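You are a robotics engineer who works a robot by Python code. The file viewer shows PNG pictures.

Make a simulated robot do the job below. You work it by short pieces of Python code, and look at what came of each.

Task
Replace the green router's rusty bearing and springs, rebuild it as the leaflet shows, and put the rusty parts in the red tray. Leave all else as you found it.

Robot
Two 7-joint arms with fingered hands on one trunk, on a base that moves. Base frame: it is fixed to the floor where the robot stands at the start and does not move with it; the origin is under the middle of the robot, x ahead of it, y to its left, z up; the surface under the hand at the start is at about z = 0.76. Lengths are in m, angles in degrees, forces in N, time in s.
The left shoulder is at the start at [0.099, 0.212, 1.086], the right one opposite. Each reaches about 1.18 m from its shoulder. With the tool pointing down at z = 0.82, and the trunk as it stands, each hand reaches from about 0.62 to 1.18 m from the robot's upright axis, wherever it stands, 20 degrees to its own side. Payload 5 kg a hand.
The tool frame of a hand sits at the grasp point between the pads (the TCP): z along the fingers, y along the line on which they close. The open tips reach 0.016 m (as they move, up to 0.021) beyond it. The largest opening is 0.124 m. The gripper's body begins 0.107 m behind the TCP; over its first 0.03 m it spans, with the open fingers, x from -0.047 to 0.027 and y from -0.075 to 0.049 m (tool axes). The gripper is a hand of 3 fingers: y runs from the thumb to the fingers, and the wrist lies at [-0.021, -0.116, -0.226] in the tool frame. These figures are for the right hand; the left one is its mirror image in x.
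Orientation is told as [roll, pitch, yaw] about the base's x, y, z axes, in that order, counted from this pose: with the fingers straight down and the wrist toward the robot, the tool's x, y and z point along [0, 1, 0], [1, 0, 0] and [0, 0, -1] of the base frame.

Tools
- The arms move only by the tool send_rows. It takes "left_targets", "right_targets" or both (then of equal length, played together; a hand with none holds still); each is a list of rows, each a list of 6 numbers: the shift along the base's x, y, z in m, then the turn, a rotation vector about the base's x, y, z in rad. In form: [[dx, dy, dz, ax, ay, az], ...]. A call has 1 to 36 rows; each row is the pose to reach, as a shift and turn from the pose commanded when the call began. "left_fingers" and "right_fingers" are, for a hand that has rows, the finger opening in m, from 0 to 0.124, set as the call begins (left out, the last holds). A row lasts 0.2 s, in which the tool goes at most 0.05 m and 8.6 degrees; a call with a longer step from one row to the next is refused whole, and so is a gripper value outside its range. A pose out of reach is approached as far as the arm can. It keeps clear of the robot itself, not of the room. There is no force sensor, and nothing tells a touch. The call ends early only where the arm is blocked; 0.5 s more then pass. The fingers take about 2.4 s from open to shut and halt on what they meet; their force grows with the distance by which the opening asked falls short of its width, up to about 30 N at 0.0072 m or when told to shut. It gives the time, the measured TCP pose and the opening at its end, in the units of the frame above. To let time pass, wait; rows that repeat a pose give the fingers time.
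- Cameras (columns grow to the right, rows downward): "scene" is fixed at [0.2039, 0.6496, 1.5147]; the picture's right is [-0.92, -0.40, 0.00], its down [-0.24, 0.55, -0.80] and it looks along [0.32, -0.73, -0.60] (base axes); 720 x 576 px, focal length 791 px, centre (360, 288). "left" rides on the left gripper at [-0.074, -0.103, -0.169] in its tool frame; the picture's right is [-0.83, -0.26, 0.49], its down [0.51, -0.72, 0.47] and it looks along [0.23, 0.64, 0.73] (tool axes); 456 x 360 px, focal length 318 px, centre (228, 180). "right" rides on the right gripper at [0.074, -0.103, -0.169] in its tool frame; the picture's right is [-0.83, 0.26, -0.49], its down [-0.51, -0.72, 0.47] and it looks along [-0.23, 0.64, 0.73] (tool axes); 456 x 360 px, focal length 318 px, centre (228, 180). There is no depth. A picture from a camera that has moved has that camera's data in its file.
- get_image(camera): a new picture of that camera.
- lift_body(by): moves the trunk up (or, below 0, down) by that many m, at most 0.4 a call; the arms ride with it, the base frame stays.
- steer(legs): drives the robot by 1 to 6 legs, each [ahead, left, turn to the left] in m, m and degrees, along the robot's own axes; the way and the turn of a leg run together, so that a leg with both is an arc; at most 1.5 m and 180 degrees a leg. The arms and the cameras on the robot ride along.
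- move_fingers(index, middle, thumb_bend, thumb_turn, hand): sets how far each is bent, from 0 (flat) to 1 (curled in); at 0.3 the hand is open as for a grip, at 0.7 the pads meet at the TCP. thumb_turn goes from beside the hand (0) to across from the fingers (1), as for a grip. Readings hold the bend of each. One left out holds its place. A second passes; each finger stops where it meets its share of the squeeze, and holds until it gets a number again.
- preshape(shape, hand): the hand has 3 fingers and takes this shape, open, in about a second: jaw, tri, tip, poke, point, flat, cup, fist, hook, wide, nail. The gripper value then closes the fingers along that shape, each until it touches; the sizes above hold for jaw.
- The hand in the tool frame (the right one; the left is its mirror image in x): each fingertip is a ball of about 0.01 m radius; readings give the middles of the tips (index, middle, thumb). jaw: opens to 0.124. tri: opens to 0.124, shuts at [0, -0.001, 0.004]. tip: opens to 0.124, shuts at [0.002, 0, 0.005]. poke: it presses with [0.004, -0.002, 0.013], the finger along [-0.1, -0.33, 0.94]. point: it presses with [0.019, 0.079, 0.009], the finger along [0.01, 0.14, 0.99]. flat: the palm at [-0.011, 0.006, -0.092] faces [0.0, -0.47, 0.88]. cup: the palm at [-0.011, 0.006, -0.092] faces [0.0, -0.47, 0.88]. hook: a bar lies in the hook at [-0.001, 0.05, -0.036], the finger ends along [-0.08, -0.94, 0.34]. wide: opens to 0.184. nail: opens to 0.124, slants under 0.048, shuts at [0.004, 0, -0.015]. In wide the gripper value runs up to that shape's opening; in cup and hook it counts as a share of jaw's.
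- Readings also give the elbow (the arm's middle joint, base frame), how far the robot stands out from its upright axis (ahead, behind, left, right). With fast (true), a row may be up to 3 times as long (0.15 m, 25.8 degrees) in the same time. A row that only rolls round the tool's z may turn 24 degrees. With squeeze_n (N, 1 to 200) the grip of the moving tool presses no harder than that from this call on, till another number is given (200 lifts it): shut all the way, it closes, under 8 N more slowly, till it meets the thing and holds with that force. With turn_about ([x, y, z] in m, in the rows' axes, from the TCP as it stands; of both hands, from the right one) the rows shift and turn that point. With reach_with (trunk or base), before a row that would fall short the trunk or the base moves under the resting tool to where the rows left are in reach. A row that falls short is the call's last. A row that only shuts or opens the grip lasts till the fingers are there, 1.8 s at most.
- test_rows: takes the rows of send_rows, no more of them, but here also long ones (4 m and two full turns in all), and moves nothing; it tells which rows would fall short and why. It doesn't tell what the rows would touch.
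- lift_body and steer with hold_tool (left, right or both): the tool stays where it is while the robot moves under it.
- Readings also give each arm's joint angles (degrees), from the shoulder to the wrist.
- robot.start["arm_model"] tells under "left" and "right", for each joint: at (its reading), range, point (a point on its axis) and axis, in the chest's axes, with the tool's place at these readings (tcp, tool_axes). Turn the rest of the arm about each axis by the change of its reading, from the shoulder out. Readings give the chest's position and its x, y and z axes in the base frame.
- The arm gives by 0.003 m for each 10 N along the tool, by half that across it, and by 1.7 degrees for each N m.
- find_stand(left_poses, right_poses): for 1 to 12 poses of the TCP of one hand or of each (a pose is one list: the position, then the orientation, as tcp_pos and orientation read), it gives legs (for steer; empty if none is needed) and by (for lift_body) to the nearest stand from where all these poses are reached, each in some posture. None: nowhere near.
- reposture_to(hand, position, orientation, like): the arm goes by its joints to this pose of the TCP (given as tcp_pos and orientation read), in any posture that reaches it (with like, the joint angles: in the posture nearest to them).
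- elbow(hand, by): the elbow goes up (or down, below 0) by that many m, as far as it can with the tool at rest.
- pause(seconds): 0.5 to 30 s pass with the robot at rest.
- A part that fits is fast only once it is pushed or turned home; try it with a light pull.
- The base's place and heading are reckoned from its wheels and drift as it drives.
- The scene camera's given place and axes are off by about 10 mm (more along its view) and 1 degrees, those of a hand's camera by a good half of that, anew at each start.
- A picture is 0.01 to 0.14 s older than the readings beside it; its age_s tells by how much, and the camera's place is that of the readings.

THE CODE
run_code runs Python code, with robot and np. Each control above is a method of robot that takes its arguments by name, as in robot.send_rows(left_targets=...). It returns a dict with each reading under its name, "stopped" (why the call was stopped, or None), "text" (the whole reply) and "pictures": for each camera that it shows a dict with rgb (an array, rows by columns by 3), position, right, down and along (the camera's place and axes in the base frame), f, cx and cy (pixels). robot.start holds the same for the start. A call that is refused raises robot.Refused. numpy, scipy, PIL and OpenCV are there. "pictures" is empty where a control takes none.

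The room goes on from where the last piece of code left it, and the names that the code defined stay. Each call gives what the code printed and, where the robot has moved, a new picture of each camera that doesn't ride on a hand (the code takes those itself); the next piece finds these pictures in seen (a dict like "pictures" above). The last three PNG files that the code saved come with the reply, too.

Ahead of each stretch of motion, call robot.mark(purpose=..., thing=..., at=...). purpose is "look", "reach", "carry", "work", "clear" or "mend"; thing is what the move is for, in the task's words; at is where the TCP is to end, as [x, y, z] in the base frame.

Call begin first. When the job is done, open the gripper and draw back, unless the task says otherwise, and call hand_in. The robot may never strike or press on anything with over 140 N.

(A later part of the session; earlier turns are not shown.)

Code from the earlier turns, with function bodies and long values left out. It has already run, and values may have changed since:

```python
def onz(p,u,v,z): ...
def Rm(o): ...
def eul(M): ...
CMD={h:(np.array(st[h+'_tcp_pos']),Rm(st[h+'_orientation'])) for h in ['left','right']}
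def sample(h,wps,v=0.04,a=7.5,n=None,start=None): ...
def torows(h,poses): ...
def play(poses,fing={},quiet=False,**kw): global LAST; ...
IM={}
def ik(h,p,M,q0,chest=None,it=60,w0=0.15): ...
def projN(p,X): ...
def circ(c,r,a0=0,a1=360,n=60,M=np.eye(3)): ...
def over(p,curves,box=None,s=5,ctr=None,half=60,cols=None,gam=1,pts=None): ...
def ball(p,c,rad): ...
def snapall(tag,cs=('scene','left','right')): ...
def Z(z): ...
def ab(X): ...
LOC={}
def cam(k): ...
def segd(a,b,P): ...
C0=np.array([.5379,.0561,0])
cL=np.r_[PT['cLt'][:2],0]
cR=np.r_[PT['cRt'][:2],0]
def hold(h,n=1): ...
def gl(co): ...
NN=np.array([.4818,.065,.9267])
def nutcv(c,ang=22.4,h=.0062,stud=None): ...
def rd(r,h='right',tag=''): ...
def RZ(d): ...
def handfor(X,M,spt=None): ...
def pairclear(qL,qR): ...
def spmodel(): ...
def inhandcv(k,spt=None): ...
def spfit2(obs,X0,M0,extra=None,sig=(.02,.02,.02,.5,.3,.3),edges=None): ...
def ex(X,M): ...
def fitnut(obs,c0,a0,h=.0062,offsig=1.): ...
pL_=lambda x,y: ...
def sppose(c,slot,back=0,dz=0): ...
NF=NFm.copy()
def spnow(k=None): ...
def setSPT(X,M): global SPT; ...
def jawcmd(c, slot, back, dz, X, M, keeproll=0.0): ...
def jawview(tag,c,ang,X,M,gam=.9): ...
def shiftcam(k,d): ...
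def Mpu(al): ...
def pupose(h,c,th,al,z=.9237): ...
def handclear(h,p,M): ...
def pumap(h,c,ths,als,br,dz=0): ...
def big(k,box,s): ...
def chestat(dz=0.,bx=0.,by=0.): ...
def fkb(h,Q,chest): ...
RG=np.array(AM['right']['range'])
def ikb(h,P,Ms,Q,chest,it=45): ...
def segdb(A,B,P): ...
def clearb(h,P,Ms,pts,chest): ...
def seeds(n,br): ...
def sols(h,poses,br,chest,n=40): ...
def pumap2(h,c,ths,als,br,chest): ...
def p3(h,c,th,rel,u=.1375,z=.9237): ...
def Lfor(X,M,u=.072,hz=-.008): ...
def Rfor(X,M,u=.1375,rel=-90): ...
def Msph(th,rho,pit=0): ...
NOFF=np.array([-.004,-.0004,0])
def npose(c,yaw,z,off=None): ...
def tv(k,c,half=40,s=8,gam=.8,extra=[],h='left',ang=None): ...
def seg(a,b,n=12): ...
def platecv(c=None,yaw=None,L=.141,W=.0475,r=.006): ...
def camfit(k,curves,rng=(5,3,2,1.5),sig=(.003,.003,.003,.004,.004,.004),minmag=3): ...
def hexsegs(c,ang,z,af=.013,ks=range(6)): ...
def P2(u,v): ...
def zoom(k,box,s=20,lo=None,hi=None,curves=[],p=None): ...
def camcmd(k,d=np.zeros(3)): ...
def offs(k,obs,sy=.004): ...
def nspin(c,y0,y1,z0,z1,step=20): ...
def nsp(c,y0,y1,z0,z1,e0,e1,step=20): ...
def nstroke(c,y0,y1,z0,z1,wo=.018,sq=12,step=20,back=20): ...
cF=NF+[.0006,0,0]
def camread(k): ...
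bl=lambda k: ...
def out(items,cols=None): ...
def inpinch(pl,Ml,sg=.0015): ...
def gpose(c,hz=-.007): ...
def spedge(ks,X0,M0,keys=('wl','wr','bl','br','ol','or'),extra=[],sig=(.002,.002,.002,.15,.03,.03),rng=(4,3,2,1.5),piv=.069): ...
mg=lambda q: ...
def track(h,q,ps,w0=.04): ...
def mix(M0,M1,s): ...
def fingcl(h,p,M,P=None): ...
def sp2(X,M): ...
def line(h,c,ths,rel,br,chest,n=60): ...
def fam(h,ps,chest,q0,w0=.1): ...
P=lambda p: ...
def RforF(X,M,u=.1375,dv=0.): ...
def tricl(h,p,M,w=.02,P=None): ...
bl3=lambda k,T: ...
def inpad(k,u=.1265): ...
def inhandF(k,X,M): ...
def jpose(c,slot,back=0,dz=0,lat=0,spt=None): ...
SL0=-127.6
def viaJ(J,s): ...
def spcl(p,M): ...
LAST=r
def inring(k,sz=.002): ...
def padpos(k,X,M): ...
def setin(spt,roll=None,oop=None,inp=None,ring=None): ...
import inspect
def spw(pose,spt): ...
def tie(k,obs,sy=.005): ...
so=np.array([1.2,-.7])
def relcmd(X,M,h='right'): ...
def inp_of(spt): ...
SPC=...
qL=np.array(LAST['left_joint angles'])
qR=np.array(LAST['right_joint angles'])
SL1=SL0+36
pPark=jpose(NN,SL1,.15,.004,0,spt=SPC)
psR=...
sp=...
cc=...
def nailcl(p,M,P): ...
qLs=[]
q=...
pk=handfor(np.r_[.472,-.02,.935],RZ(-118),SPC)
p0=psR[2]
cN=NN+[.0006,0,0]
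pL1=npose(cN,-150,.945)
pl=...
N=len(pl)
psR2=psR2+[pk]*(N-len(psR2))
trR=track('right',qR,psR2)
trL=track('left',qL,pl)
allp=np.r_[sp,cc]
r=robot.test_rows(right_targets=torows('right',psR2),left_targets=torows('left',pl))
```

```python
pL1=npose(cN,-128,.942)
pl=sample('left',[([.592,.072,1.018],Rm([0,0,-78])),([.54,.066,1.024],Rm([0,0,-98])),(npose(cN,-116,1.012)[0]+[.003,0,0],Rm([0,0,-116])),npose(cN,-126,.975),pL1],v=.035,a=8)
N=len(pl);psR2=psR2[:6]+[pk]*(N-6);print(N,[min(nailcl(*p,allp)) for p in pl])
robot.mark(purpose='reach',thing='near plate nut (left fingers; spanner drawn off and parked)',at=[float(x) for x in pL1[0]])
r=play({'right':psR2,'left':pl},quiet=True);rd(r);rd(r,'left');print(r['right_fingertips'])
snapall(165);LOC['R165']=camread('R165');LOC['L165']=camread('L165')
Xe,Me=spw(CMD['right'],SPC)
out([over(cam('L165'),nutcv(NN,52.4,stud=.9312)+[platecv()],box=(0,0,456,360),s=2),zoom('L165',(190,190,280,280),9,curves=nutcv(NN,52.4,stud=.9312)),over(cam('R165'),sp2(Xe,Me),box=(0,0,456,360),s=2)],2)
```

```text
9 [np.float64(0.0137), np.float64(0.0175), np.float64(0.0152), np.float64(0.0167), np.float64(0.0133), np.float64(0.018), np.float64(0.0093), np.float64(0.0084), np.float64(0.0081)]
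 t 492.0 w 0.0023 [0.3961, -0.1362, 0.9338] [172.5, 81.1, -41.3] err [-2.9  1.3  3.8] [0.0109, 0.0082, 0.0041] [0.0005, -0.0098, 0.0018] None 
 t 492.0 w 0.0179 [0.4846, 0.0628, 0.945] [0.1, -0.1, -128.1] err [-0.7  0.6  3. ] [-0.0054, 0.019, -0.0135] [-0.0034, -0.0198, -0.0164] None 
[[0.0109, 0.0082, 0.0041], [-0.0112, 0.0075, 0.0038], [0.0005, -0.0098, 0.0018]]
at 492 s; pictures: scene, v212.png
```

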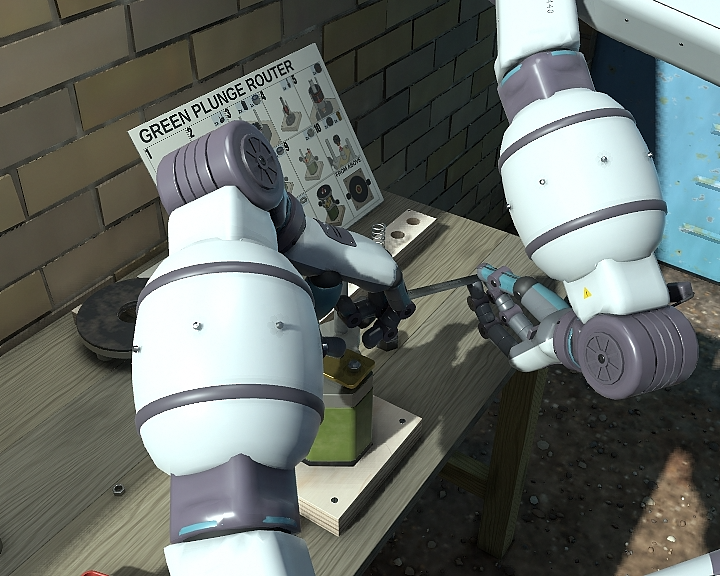

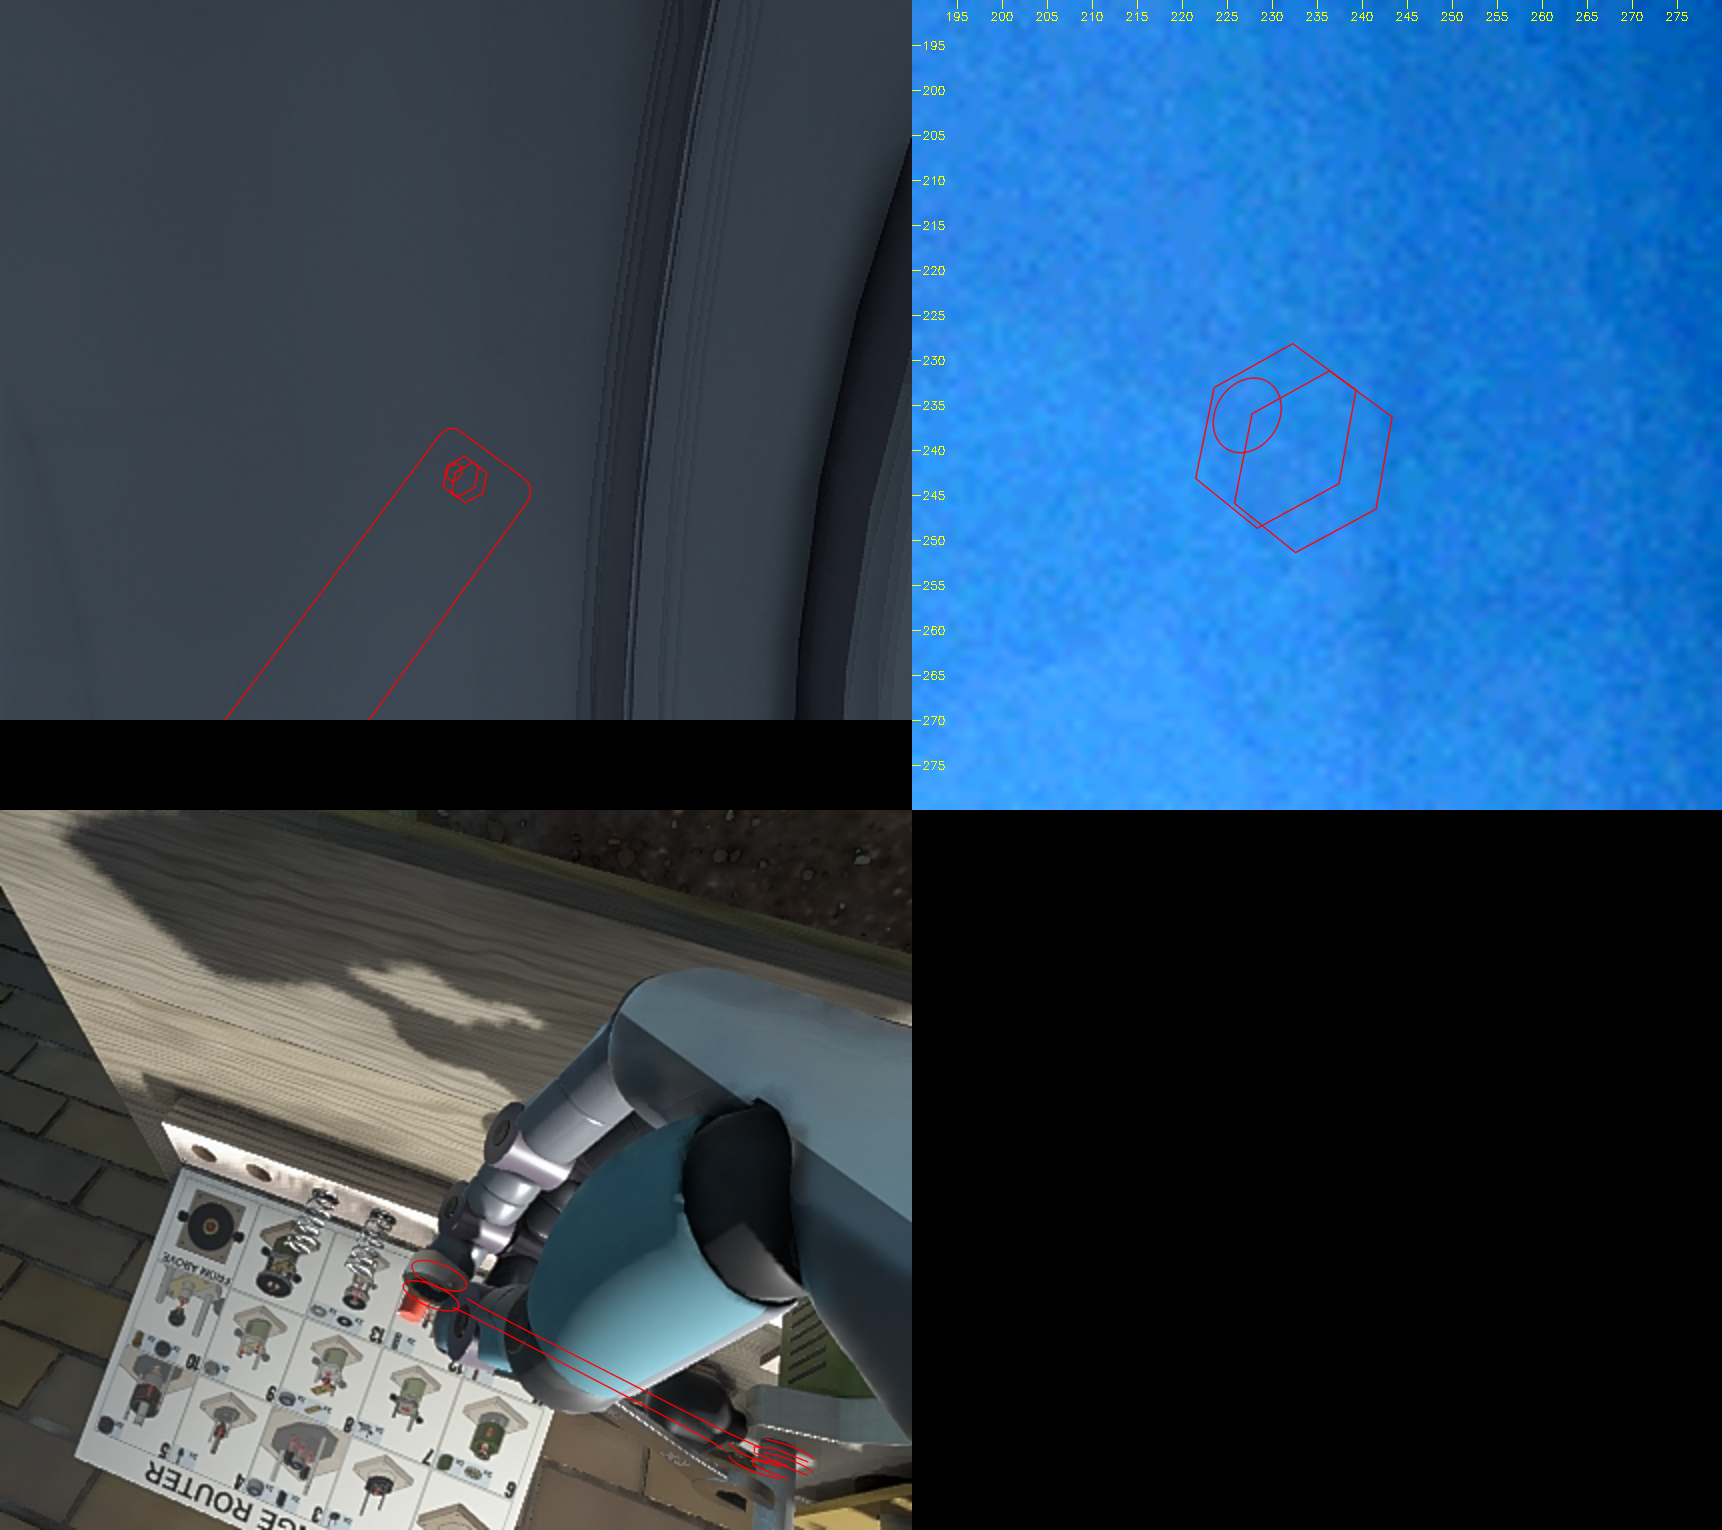

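```python
l=IM['L165']['last'];T=np.array(l['left_tcp_pos'])+np.array(l['left_fingertips'])@CMD['left'][1].T
sc=lambda cs:[c+onz(cam('S165'),*(projN(cam('S165'),NN)+so),NN[2])-NN for c in cs]
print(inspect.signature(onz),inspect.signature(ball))
out([zoom('S165',(335,345,375,385),20),zoom('S165',(335,345,375,385),20,curves=sc(nutcv(NN,52.4,stud=.9312))),zoom('S165',(300,270,430,390),7,curves=sc([circ(t,.01) for t in T]))],2)
```

```text
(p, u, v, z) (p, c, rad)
at 492 s; pictures: v213.png
```

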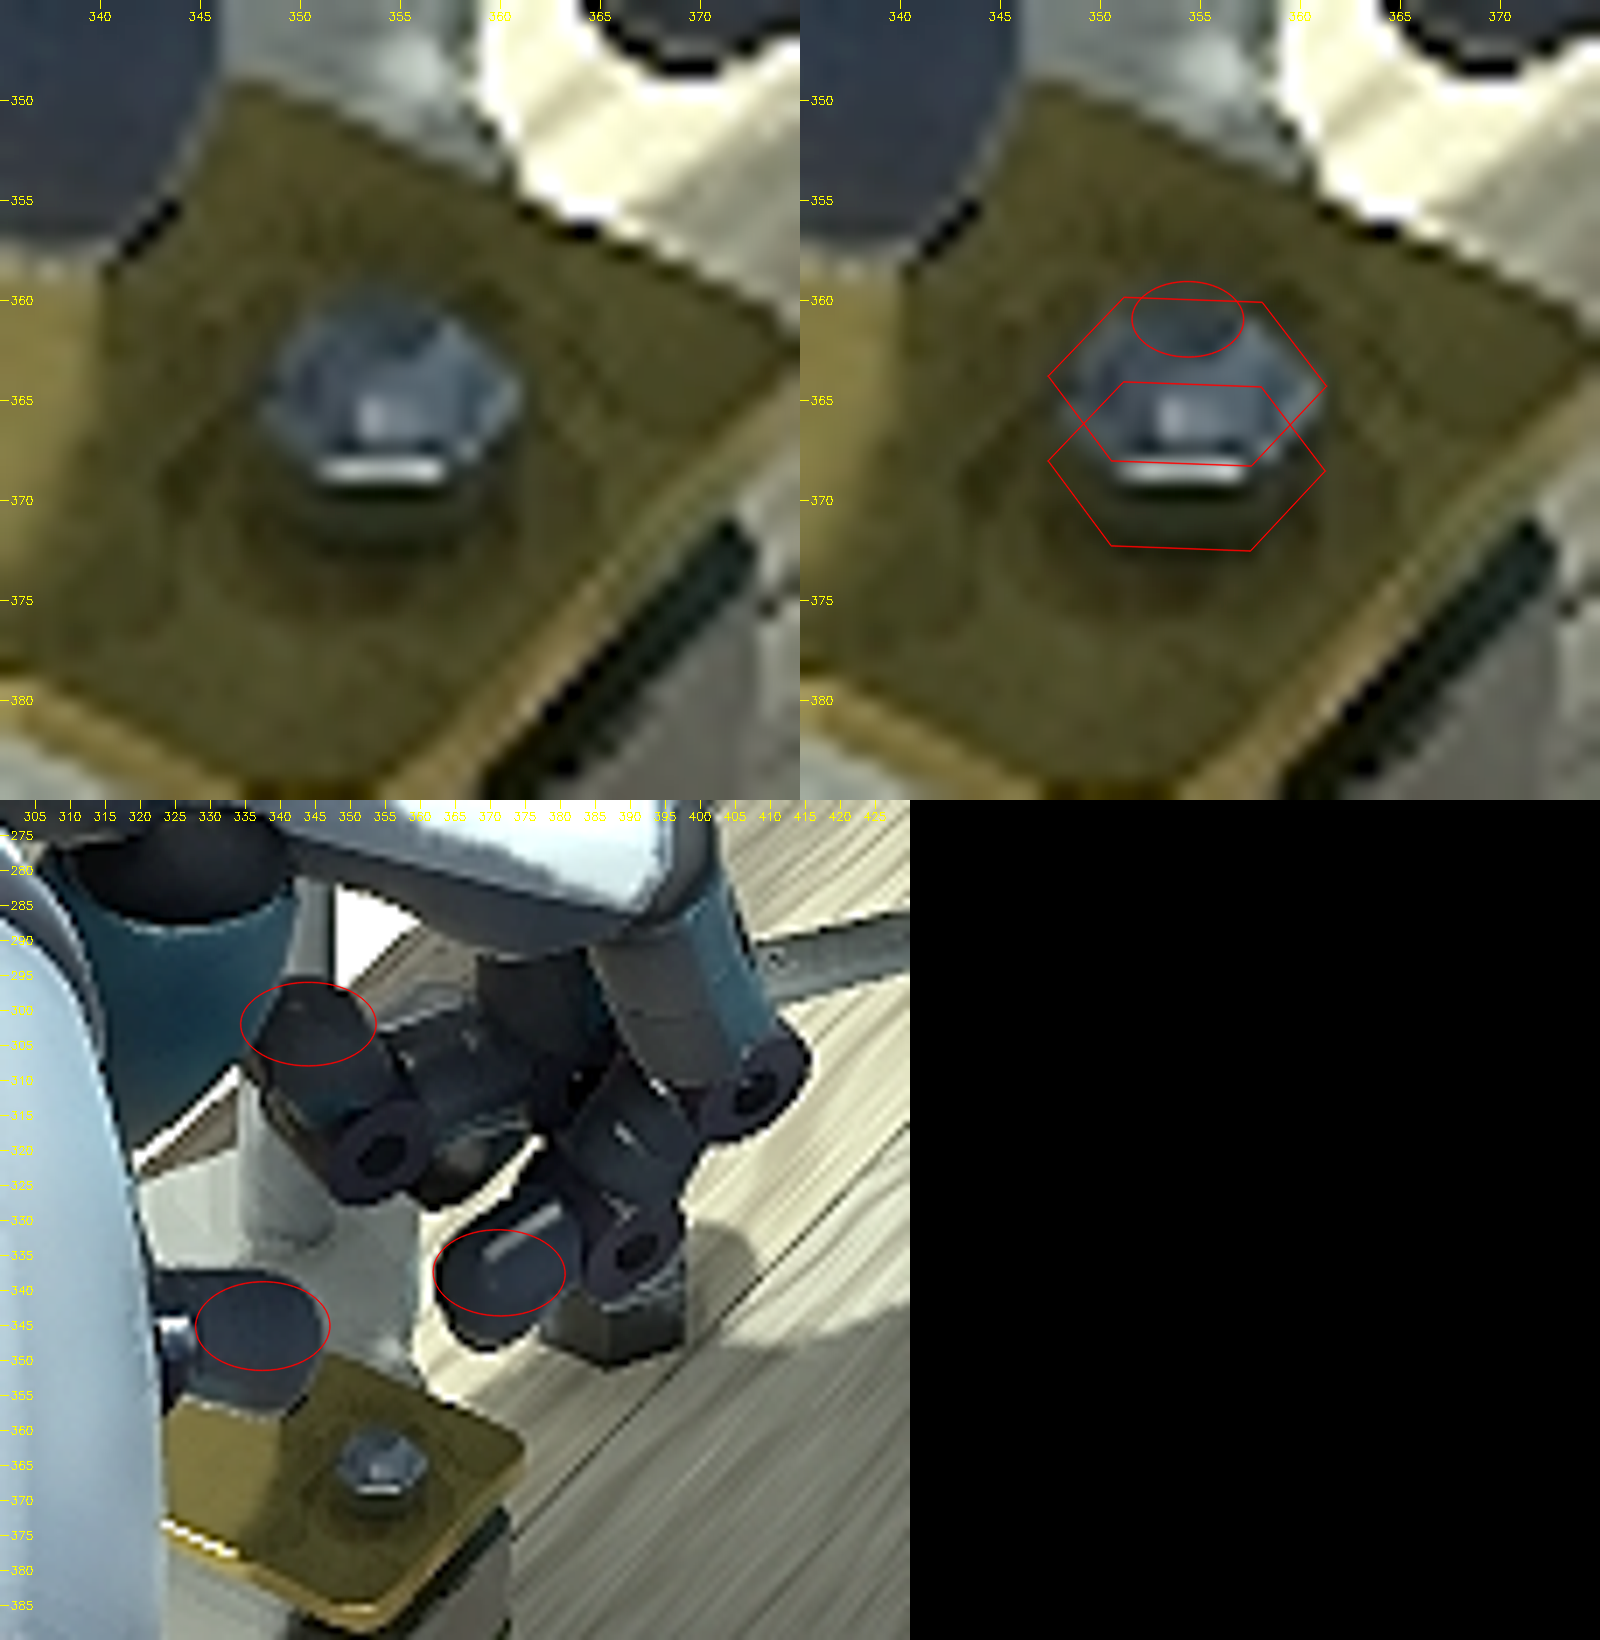

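```python
robot.mark(purpose='work',thing='near plate nut (spin it off by hand)',at=[float(x) for x in npose(cN,-128,.9175)[0]])
r=play({'left':[npose(cN,-127,z) for z in(.932,.923,.9175)]},quiet=True);rd(r,'left')
r=nstroke(cN,-127,-55,.9175,.9175,sq=14,step=15)
snapall(166);LOC['L166']=camread('L166')
out([big('L166',(0,0,456,360),2),zoom('L166',(180,180,270,270),9,curves=nutcv(NN+Z(.0003),127,stud=.9312)),zoom('S166',(300,300,400,390),9)],2)
```

```text
t 492.9 w 0.0179 [0.4844, 0.0624, 0.9218] [0.0, -0.1, -127.2] err [-1.   0.1  4.3] [-0.0054, 0.019, -0.0135] [-0.0034, -0.0198, -0.0164] None 
t 495.4 w 0.0055 d0 [-1.   0.1  4.3] d1 [-0.1 -0.4  4.1] [-0.0059, 0.0134, -0.014] [-0.0037, -0.0145, -0.0172] [0.2, 0.0, -54.7]
at 495 s; pictures: scene, v214.png
```

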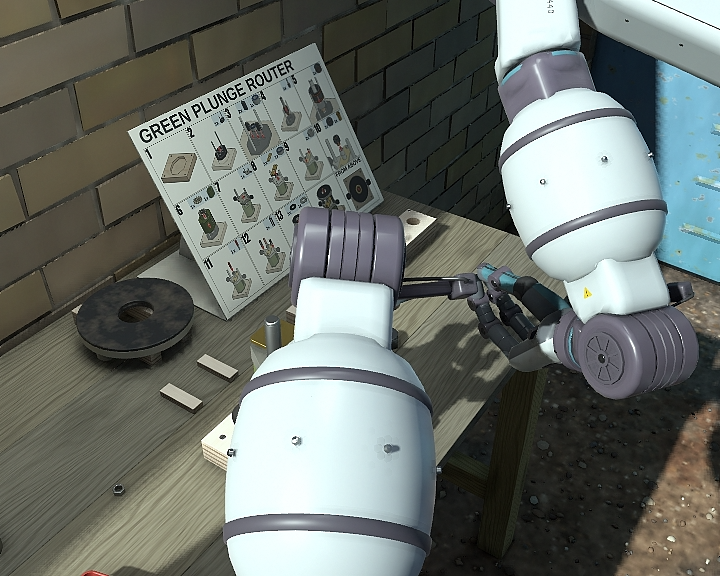

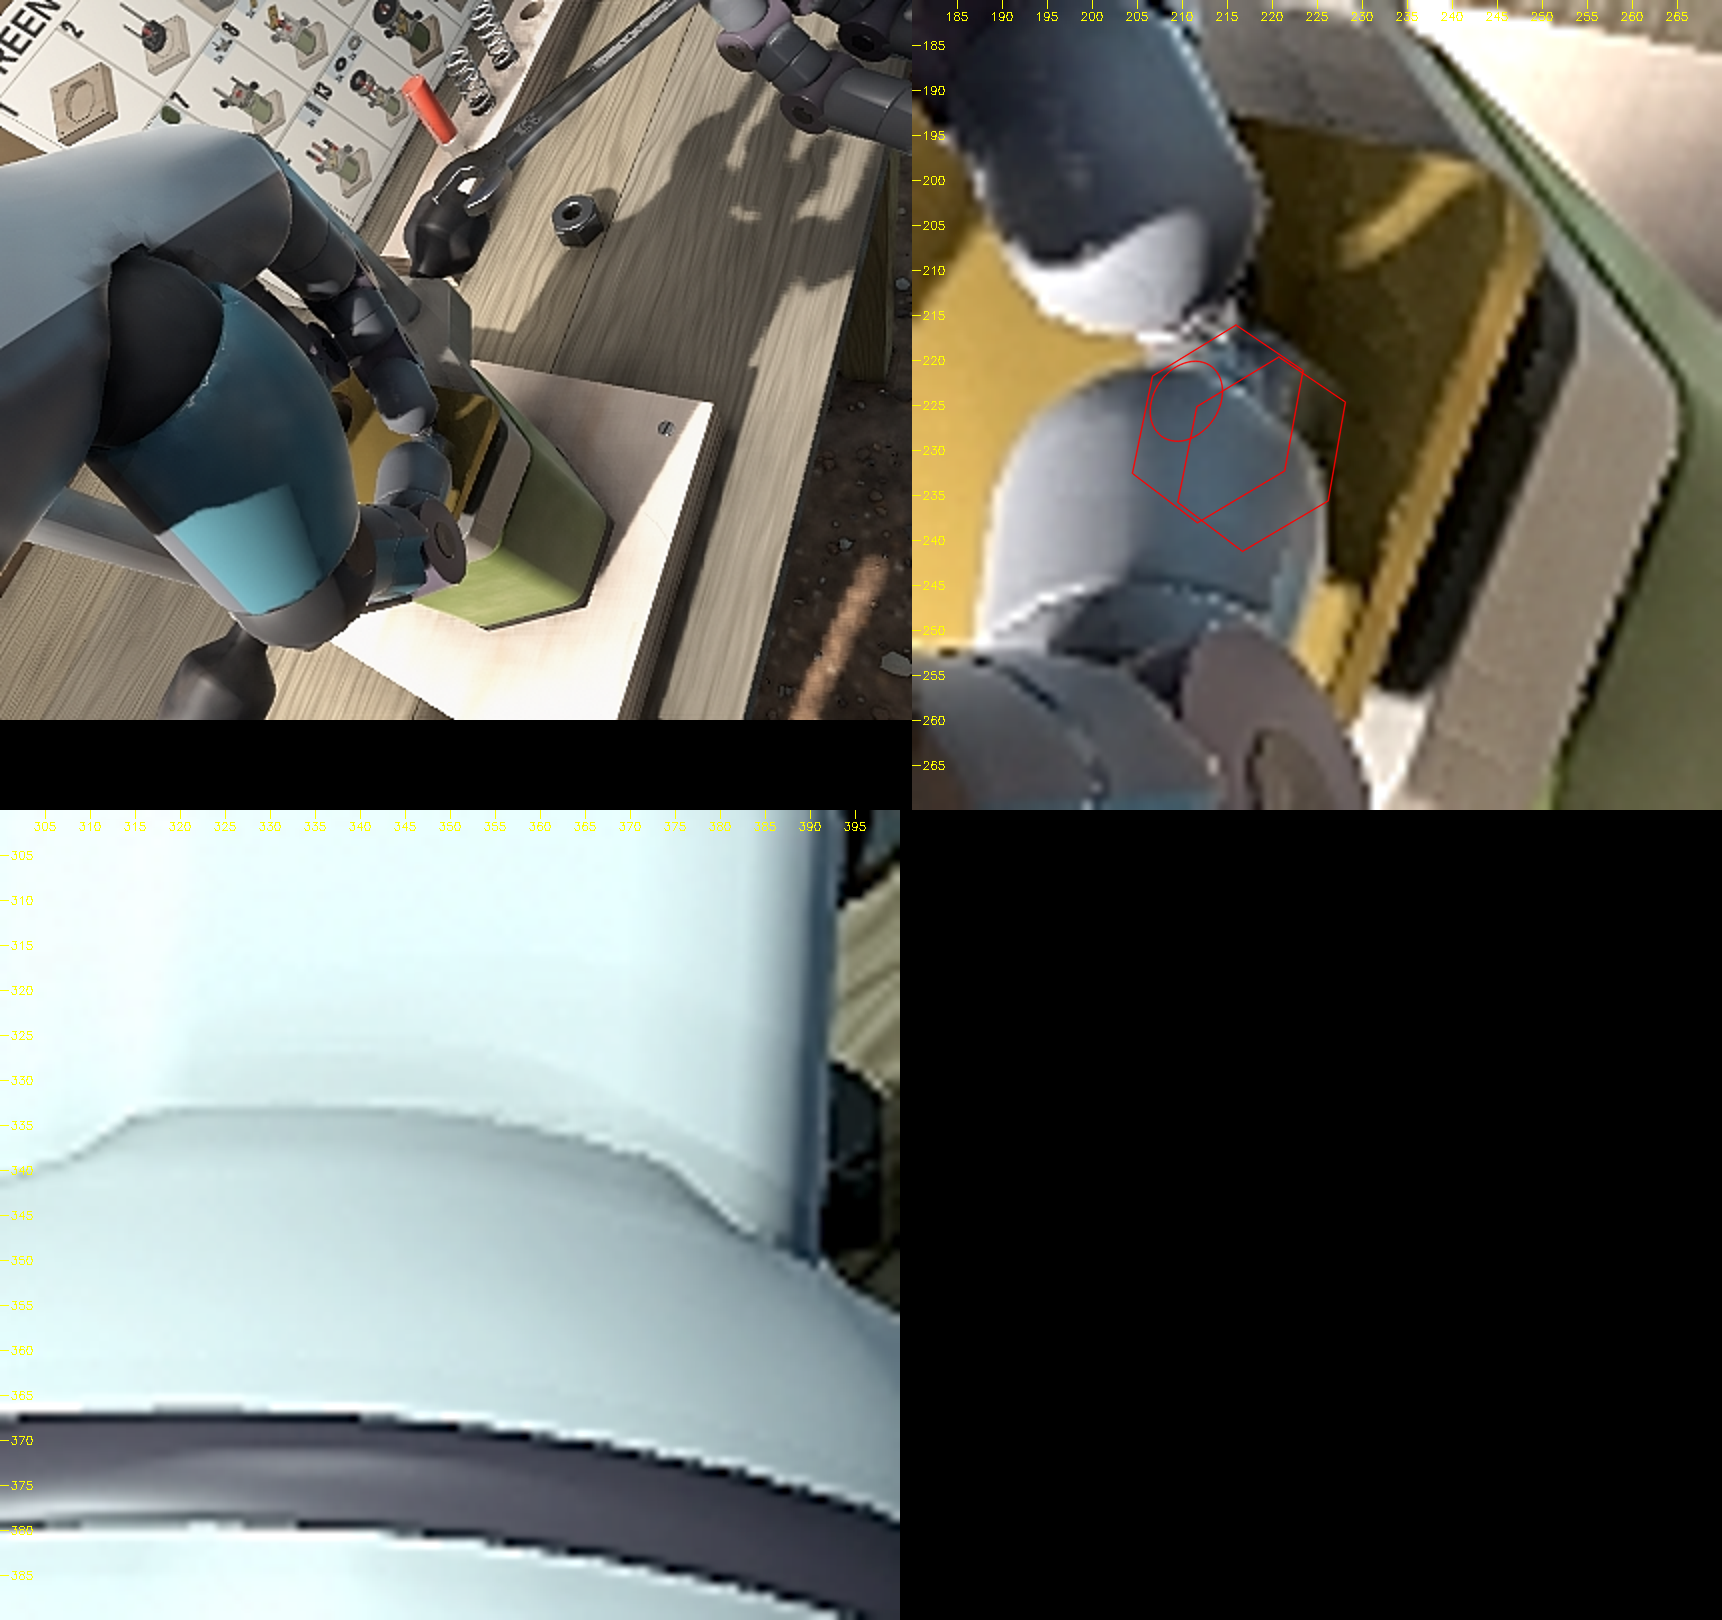

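```python
for k in IM:
    l=IM[k].get('last')
    if k[0]=='L' and l and l.get('left_shape','').startswith('nail') and l['left_tcp_pos'][2]<.95:
        print(k,l['clock'],l['left_tcp_pos'],round(l['left_orientation'][2]),'cmdz',IM[k]['cmd'][0][2].round(4),'w',l['left_gripper_width'],l['left_fingertips'][0],l['left_fingertips'][2])
```

```text
L76 255.2 [0.8874, 0.1335, 0.8121] -100 cmdz 0.772 w 0.0239 [-0.0051, 0.0223, -0.014] [-0.0028, -0.023, -0.0166]
L78 255.2 [0.8874, 0.1335, 0.8121] -100 cmdz 0.772 w 0.0239 [-0.0051, 0.0223, -0.014] [-0.0028, -0.023, -0.0166]
L88 291.6 [0.8951, 0.1319, 0.7756] -100 cmdz 0.7722 w 0.0239 [-0.0051, 0.0223, -0.014] [-0.0028, -0.023, -0.0166]
L89 293.1 [0.8942, 0.1322, 0.7572] -100 cmdz 0.7567 w 0.024 [-0.0051, 0.0223, -0.014] [-0.0028, -0.023, -0.0166]
L90 295.7 [0.8927, 0.1318, 0.7562] -100 cmdz 0.7547 w 0.0077 [-0.0059, 0.0119, -0.0149] [-0.0028, -0.0155, -0.0158]
L91 296.6 [0.8929, 0.1339, 0.7574] -100 cmdz 0.7547 w 0.0056 [-0.0057, 0.0127, -0.0137] [-0.0028, -0.0155, -0.0158]
L92 297.8 [0.8933, 0.1332, 0.7795] -100 cmdz 0.7797 w 0.0033 [-0.0062, 0.0108, -0.0136] [-0.0024, -0.0152, -0.0154]
L93 301.1 [0.7003, 0.0188, 0.9309] -111 cmdz 0.9297 w 0.0038 [-0.006, 0.0101, -0.0141] [-0.0024, -0.0152, -0.0154]
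L94 303.3 [0.7012, 0.0186, 0.9309] -111 cmdz 0.9297 w 0.0038 [-0.006, 0.0101, -0.0141] [-0.0024, -0.0152, -0.0154]
L98 309.8 [0.6704, 0.0707, 0.9172] -75 cmdz 0.9152 w 0.0001 [-0.007, 0.0044, -0.0151] [-0.0006, -0.0077, -0.0179]
L119 348.5 [0.5982, 0.0485, 0.9369] -72 cmdz 0.937 w 0.0177 [-0.005, 0.0188, -0.0153] [-0.0028, -0.0202, -0.017]
L120 349.3 [0.5995, 0.0495, 0.9193] -72 cmdz 0.9175 w 0.0177 [-0.005, 0.0188, -0.0153] [-0.0028, -0.0202, -0.017]
L121 352.0 [0.5988, 0.0525, 0.9178] -38 cmdz 0.9176 w 0.0056 [-0.0043, 0.0141, -0.0141] [-0.0033, -0.0125, -0.0172]
L122 363.1 [0.5983, 0.0503, 0.9213] -38 cmdz 0.9186 w 0.0036 [-0.0058, 0.0116, -0.0128] [-0.0027, -0.0153, -0.0165]
L123 374.5 [0.5979, 0.0504, 0.9219] -38 cmdz 0.916 w 0.006 [-0.0048, 0.0132, -0.0138] [-0.0032, -0.0142, -0.0171]
L124 377.0 [0.5978, 0.0481, 0.9197] -78 cmdz 0.9196 w 0.0191 [-0.0045, 0.0196, -0.0144] [-0.0034, -0.0203, -0.0169]
L125 398.6 [0.5995, 0.0506, 0.9217] -38 cmdz 0.9188 w 0.0059 [-0.0064, 0.0125, -0.0146] [-0.0029, -0.0149, -0.0169]
L126 399.6 [0.5998, 0.0519, 0.9246] -38 cmdz 0.9268 w 0.0049 [-0.0058, 0.0121, -0.0129] [-0.0029, -0.0149, -0.0169]
L127 405.5 [0.5988, 0.0517, 0.9246] -38 cmdz 0.9235 w 0.004 [-0.0062, 0.0133, -0.0137] [-0.0026, -0.0142, -0.016]
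L128 411.1 [0.5993, 0.0514, 0.9237] -38 cmdz 0.9235 w 0.0044 [-0.0063, 0.013, -0.0136] [-0.0033, -0.0139, -0.0163]
L129 416.4 [0.5985, 0.0517, 0.9236] -38 cmdz 0.922 w 0.0059 [-0.0061, 0.0134, -0.0142] [-0.0038, -0.0143, -0.0166]
L130 422.2 [0.599, 0.0507, 0.9248] -38 cmdz 0.9223 w 0.0059 [-0.0061, 0.0128, -0.0138] [-0.0031, -0.0142, -0.0172]
L131 427.7 [0.5987, 0.0509, 0.9252] -38 cmdz 0.9226 w 0.0067 [-0.0056, 0.0132, -0.0143] [-0.0043, -0.0141, -0.0171]
L132 428.5 [0.5984, 0.0501, 0.9279] -38 cmdz 0.9286 w 0.0068 [-0.0056, 0.0132, -0.0143] [-0.0031, -0.0148, -0.0173]
L133 432.1 [0.7168, 0.2141, 0.7608] -62 cmdz 0.7575 w 0.0068 [-0.0075, 0.0124, -0.0152] [-0.0032, -0.0155, -0.0164]
L134 433.8 [0.718, 0.2133, 0.7915] -62 cmdz 0.7875 w 0.0243 [-0.0052, 0.0217, -0.0155] [-0.0031, -0.0227, -0.0158]
L135 437.4 [0.6983, 0.0229, 0.8165] -171 cmdz 0.8139 w 0.0157 [-0.0048, 0.0175, -0.0137] [-0.0026, -0.0192, -0.0152]
L136 438.2 [0.6974, 0.0242, 0.7774] -171 cmdz 0.7753 w 0.0157 [-0.0048, 0.0175, -0.0137] [-0.0026, -0.0192, -0.0152]
L137 439.3 [0.6996, 0.0242, 0.7647] -171 cmdz 0.7618 w 0.0157 [-0.0048, 0.0175, -0.0137] [-0.0026, -0.0192, -0.0152]
L138 440.8 [0.7009, 0.0239, 0.7619] -171 cmdz 0.7603 w 0.0078 [-0.0065, 0.0127, -0.0146] [-0.003, -0.014, -0.0161]
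L139 442.1 [0.7019, 0.0249, 0.7827] -171 cmdz 0.7803 w 0.006 [-0.0058, 0.0135, -0.0139] [-0.003, -0.014, -0.0161]
L140 443.0 [0.7012, 0.0251, 0.7976] -171 cmdz 0.7953 w 0.0043 [-0.0058, 0.0135, -0.0139] [-0.0031, -0.013, -0.0172]
L141 444.5 [0.7012, 0.025, 0.7975] -171 cmdz 0.7953 w 0.0029 [-0.0065, 0.0125, -0.0127] [-0.0032, -0.0131, -0.0157]
L142 445.9 [0.722, 0.0124, 0.7677] -170 cmdz 0.7645 w 0.0031 [-0.0065, 0.0125, -0.0127] [-0.0025, -0.0132, -0.0177]
L143 448.4 [0.7186, 0.0299, 0.7634] -170 cmdz 0.7625 w 0.0189 [-0.0044, 0.0195, -0.0137] [-0.0029, -0.0199, -0.0159]
L144 452.2 [0.7184, 0.0309, 0.7909] -169 cmdz 0.789 w 0.0027 [-0.0058, 0.0097, -0.0144] [-0.0031, -0.0162, -0.0149]
L145 453.4 [0.7183, 0.0311, 0.7909] -169 cmdz 0.789 w 0.0006 [-0.0076, 0.0083, -0.0148] [-0.0035, -0.0159, -0.0154]
L146 454.8 [0.7199, 0.0315, 0.7784] -169 cmdz 0.776 w 0.0006 [-0.0059, 0.0085, -0.0151] [-0.0037, -0.0156, -0.015]
L165 492.0 [0.4846, 0.0628, 0.945] -128 cmdz 0.942 w 0.0179 [-0.0054, 0.019, -0.0135] [-0.0034, -0.0198, -0.0164]
L166 495.4 [0.4858, 0.0666, 0.9216] -55 cmdz 0.9175 w 0.0055 [-0.0059, 0.0134, -0.014] [-0.0037, -0.0145, -0.0172]
at 495 s; pictures: none, as the robot has not moved
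```

```python
z0=np.zeros(3)
r=play({'left':hold('left')+nsp(cN,-55,-85,.9175,.916,z0,z0,15)},{'left':.018},quiet=True);rd(r,'left')
snapall(167,('left',));LOC['L167']=camread('L167')
out([zoom('L167',(190,195,245,250),16),zoom('L167',(190,195,245,250),16,curves=nutcv(NN+Z(.0003),127,stud=.9312))],2)
```

```text
t 497.3 w 0.0169 [0.4849, 0.0648, 0.9201] [0.0, -0.2, -84.8] err [-1.5 -0.2  4.1] [-0.0048, 0.0188, -0.014] [-0.0027, -0.0198, -0.0172] None
at 497 s; pictures: scene, v215.png
```

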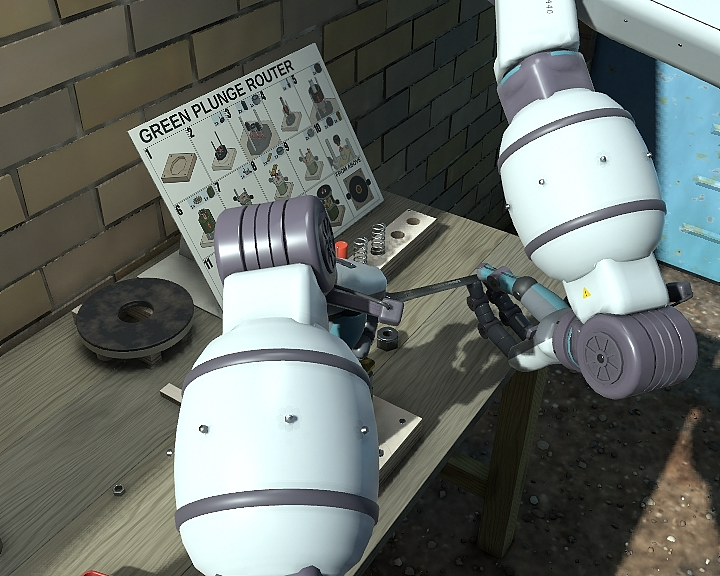

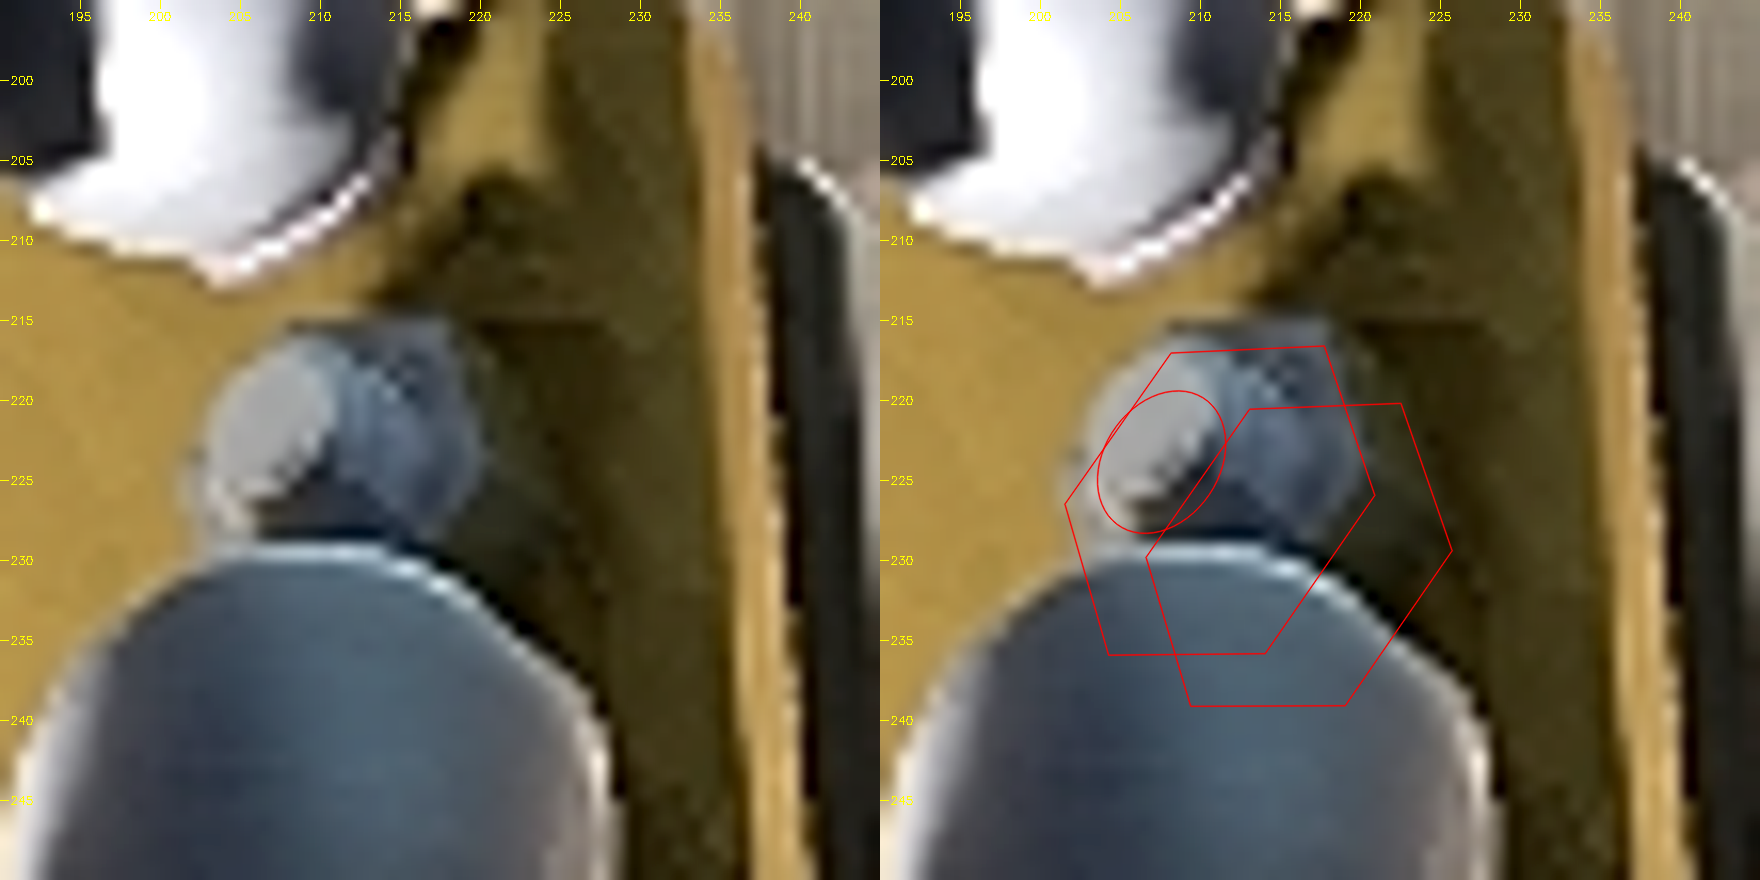

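```python
r=play({'left':nsp(cN,-85,-153,.916,.915,z0,z0,18)},quiet=True);rd(r,'left')
snapall(168,('scene',))
r=nstroke(cN,-153,-55,.915,.9153,sq=14)
r=play({'left':hold('left')+nsp(cN,-55,-85,.9153,.9153,z0,z0,15)},{'left':.018},quiet=True);rd(r,'left')
snapall(169,('left',));LOC['L169']=camread('L169')
out([zoom('S168',(300,290,410,390),8),zoom('L169',(190,195,245,250),16),zoom('L169',(190,195,245,250),16,curves=nutcv(NN+Z(.0007),127,stud=.9312))],2)
```

```text
t 498.8 w 0.0169 [0.4824, 0.061, 0.9186] [0.2, -0.2, -153.0] err [-1.5 -0.3  3.6] [-0.0048, 0.0188, -0.014] [-0.0027, -0.0198, -0.0172] None 
t 500.9 w 0.0048 d0 [-1.5 -0.3  3.6] d1 [-1.6  0.9  4.5] [-0.0055, 0.0127, -0.0134] [-0.0035, -0.0143, -0.0171] [-0.2, 0.0, -54.8]  
 t 502.9 w 0.0187 [0.4865, 0.0655, 0.9184] [0.1, -0.1, -85.2] err [0.1 0.5 3.1] [-0.0045, 0.0187, -0.014] [-0.0025, -0.02, -0.0155] None
at 503 s; pictures: scene, v216.png
```

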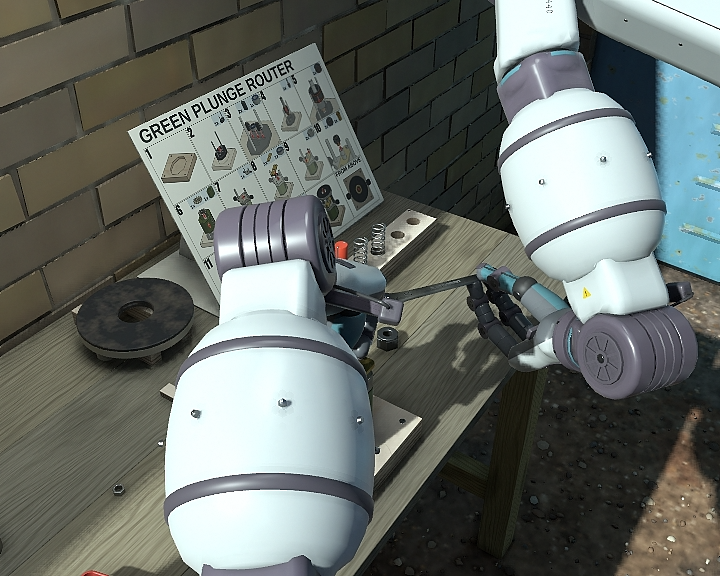

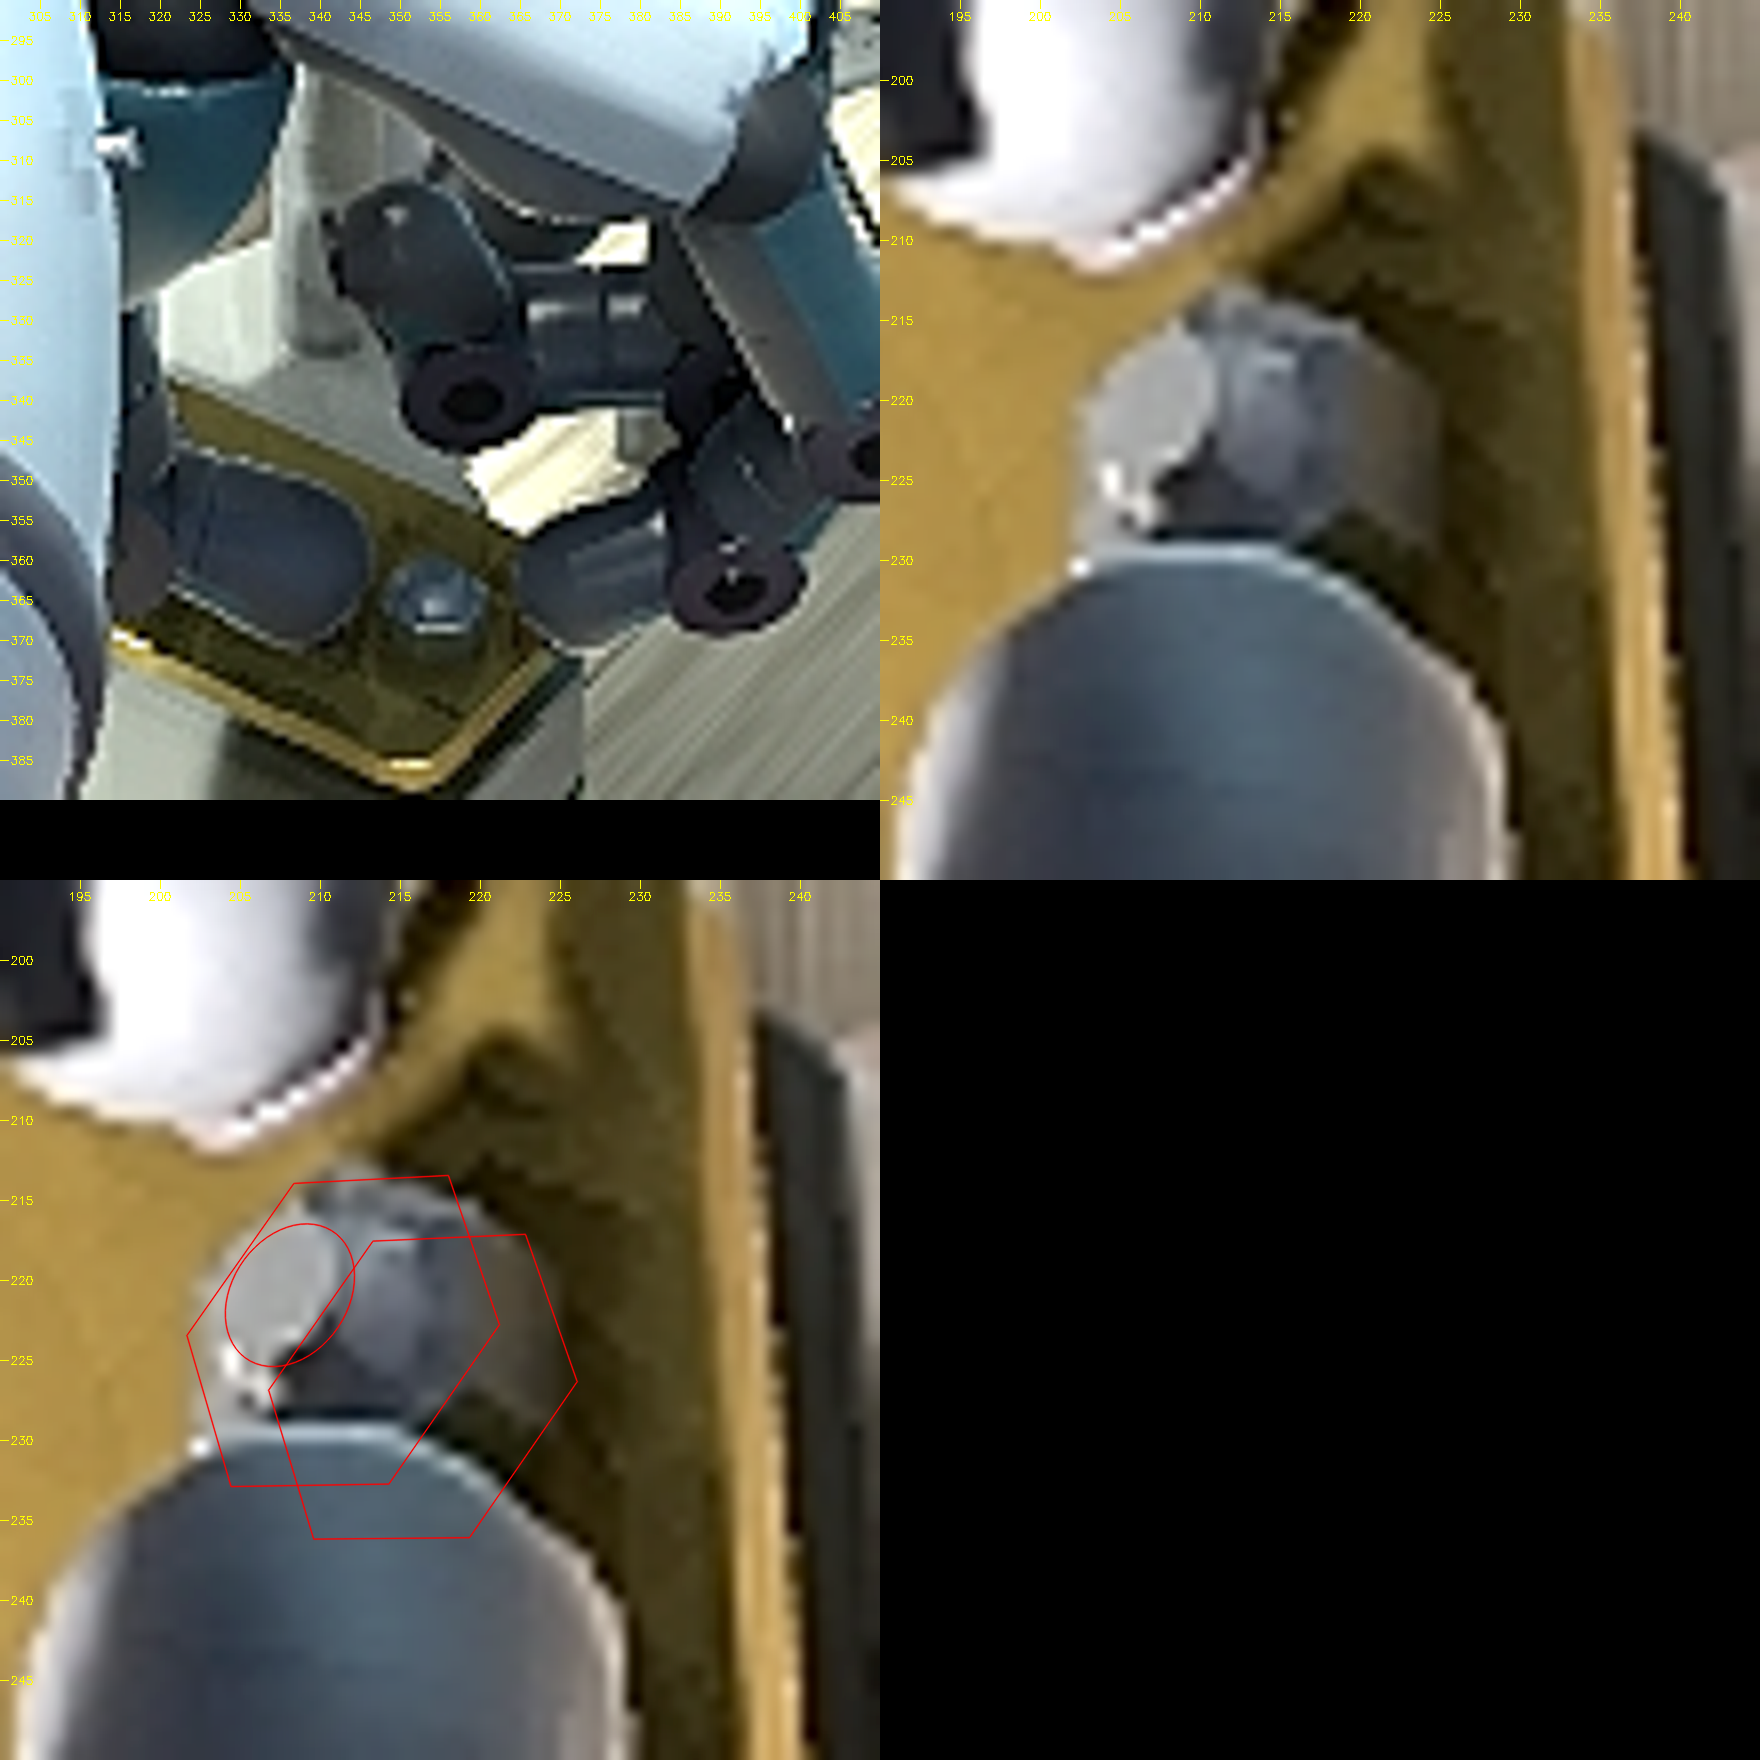

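```python
TOT=200;zc=.9153
for i in range(5):
    r=nstroke(cN,-153,-55,zc,zc+.00034,sq=14)
    if r is None: break
    zc+=.00034;TOT+=98
snapall(170,('right',));LOC['R170']=camread('R170')
print(TOT,zc,LAST['right_fingertips'],LAST['right_gripper_width'])
out([zoom('R165',(345,295,440,360),10),zoom('R170',(345,295,440,360),10),zoom('R165',(195,215,255,270),14),zoom('R170',(195,215,255,270),14)],2)
```

```text
t 506.6 w 0.0052 d0 [-2.2 -1.1  4.4] d1 [-0.7 -1.7  5.4] [-0.0057, 0.0122, -0.0134] [-0.0029, -0.0151, -0.0158] [-0.4, 0.1, -54.7]  
t 511.4 w 0.0038 d0 [-2.2 -1.3  3.6] d1 [ 0.4 -0.1  4.3] [-0.0058, 0.0113, -0.0128] [-0.0032, -0.015, -0.0164] [-0.1, 0.0, -54.7]  
t 516.4 w 0.0059 d0 [-2.   0.4  4. ] d1 [-0.9 -0.3  4.7] [-0.006, 0.012, -0.0141] [-0.0015, -0.0154, -0.0171] [-0.4, -0.2, -54.8]  
t 521.4 w 0.0047 d0 [-2.1  0.5  3. ] d1 [-1.9 -0.3  4.6] [-0.0058, 0.0126, -0.0132] [-0.0031, -0.0142, -0.0167] [0.1, -0.1, -55.0]  
t 526.4 w 0.0066 d0 [-1.8 -0.2  4.8] d1 [-0.2 -0.1  4.4] [-0.0066, 0.0118, -0.0148] [-0.0017, -0.0151, -0.0165] [0.0, -0.1, -54.7]  
690 0.917 [[0.0122, 0.007, 0.0043], [-0.0135, 0.0097, 0.0041], [0.0001, -0.0109, 0.0023]] 0.0024
at 526 s; pictures: scene, v217.png
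```

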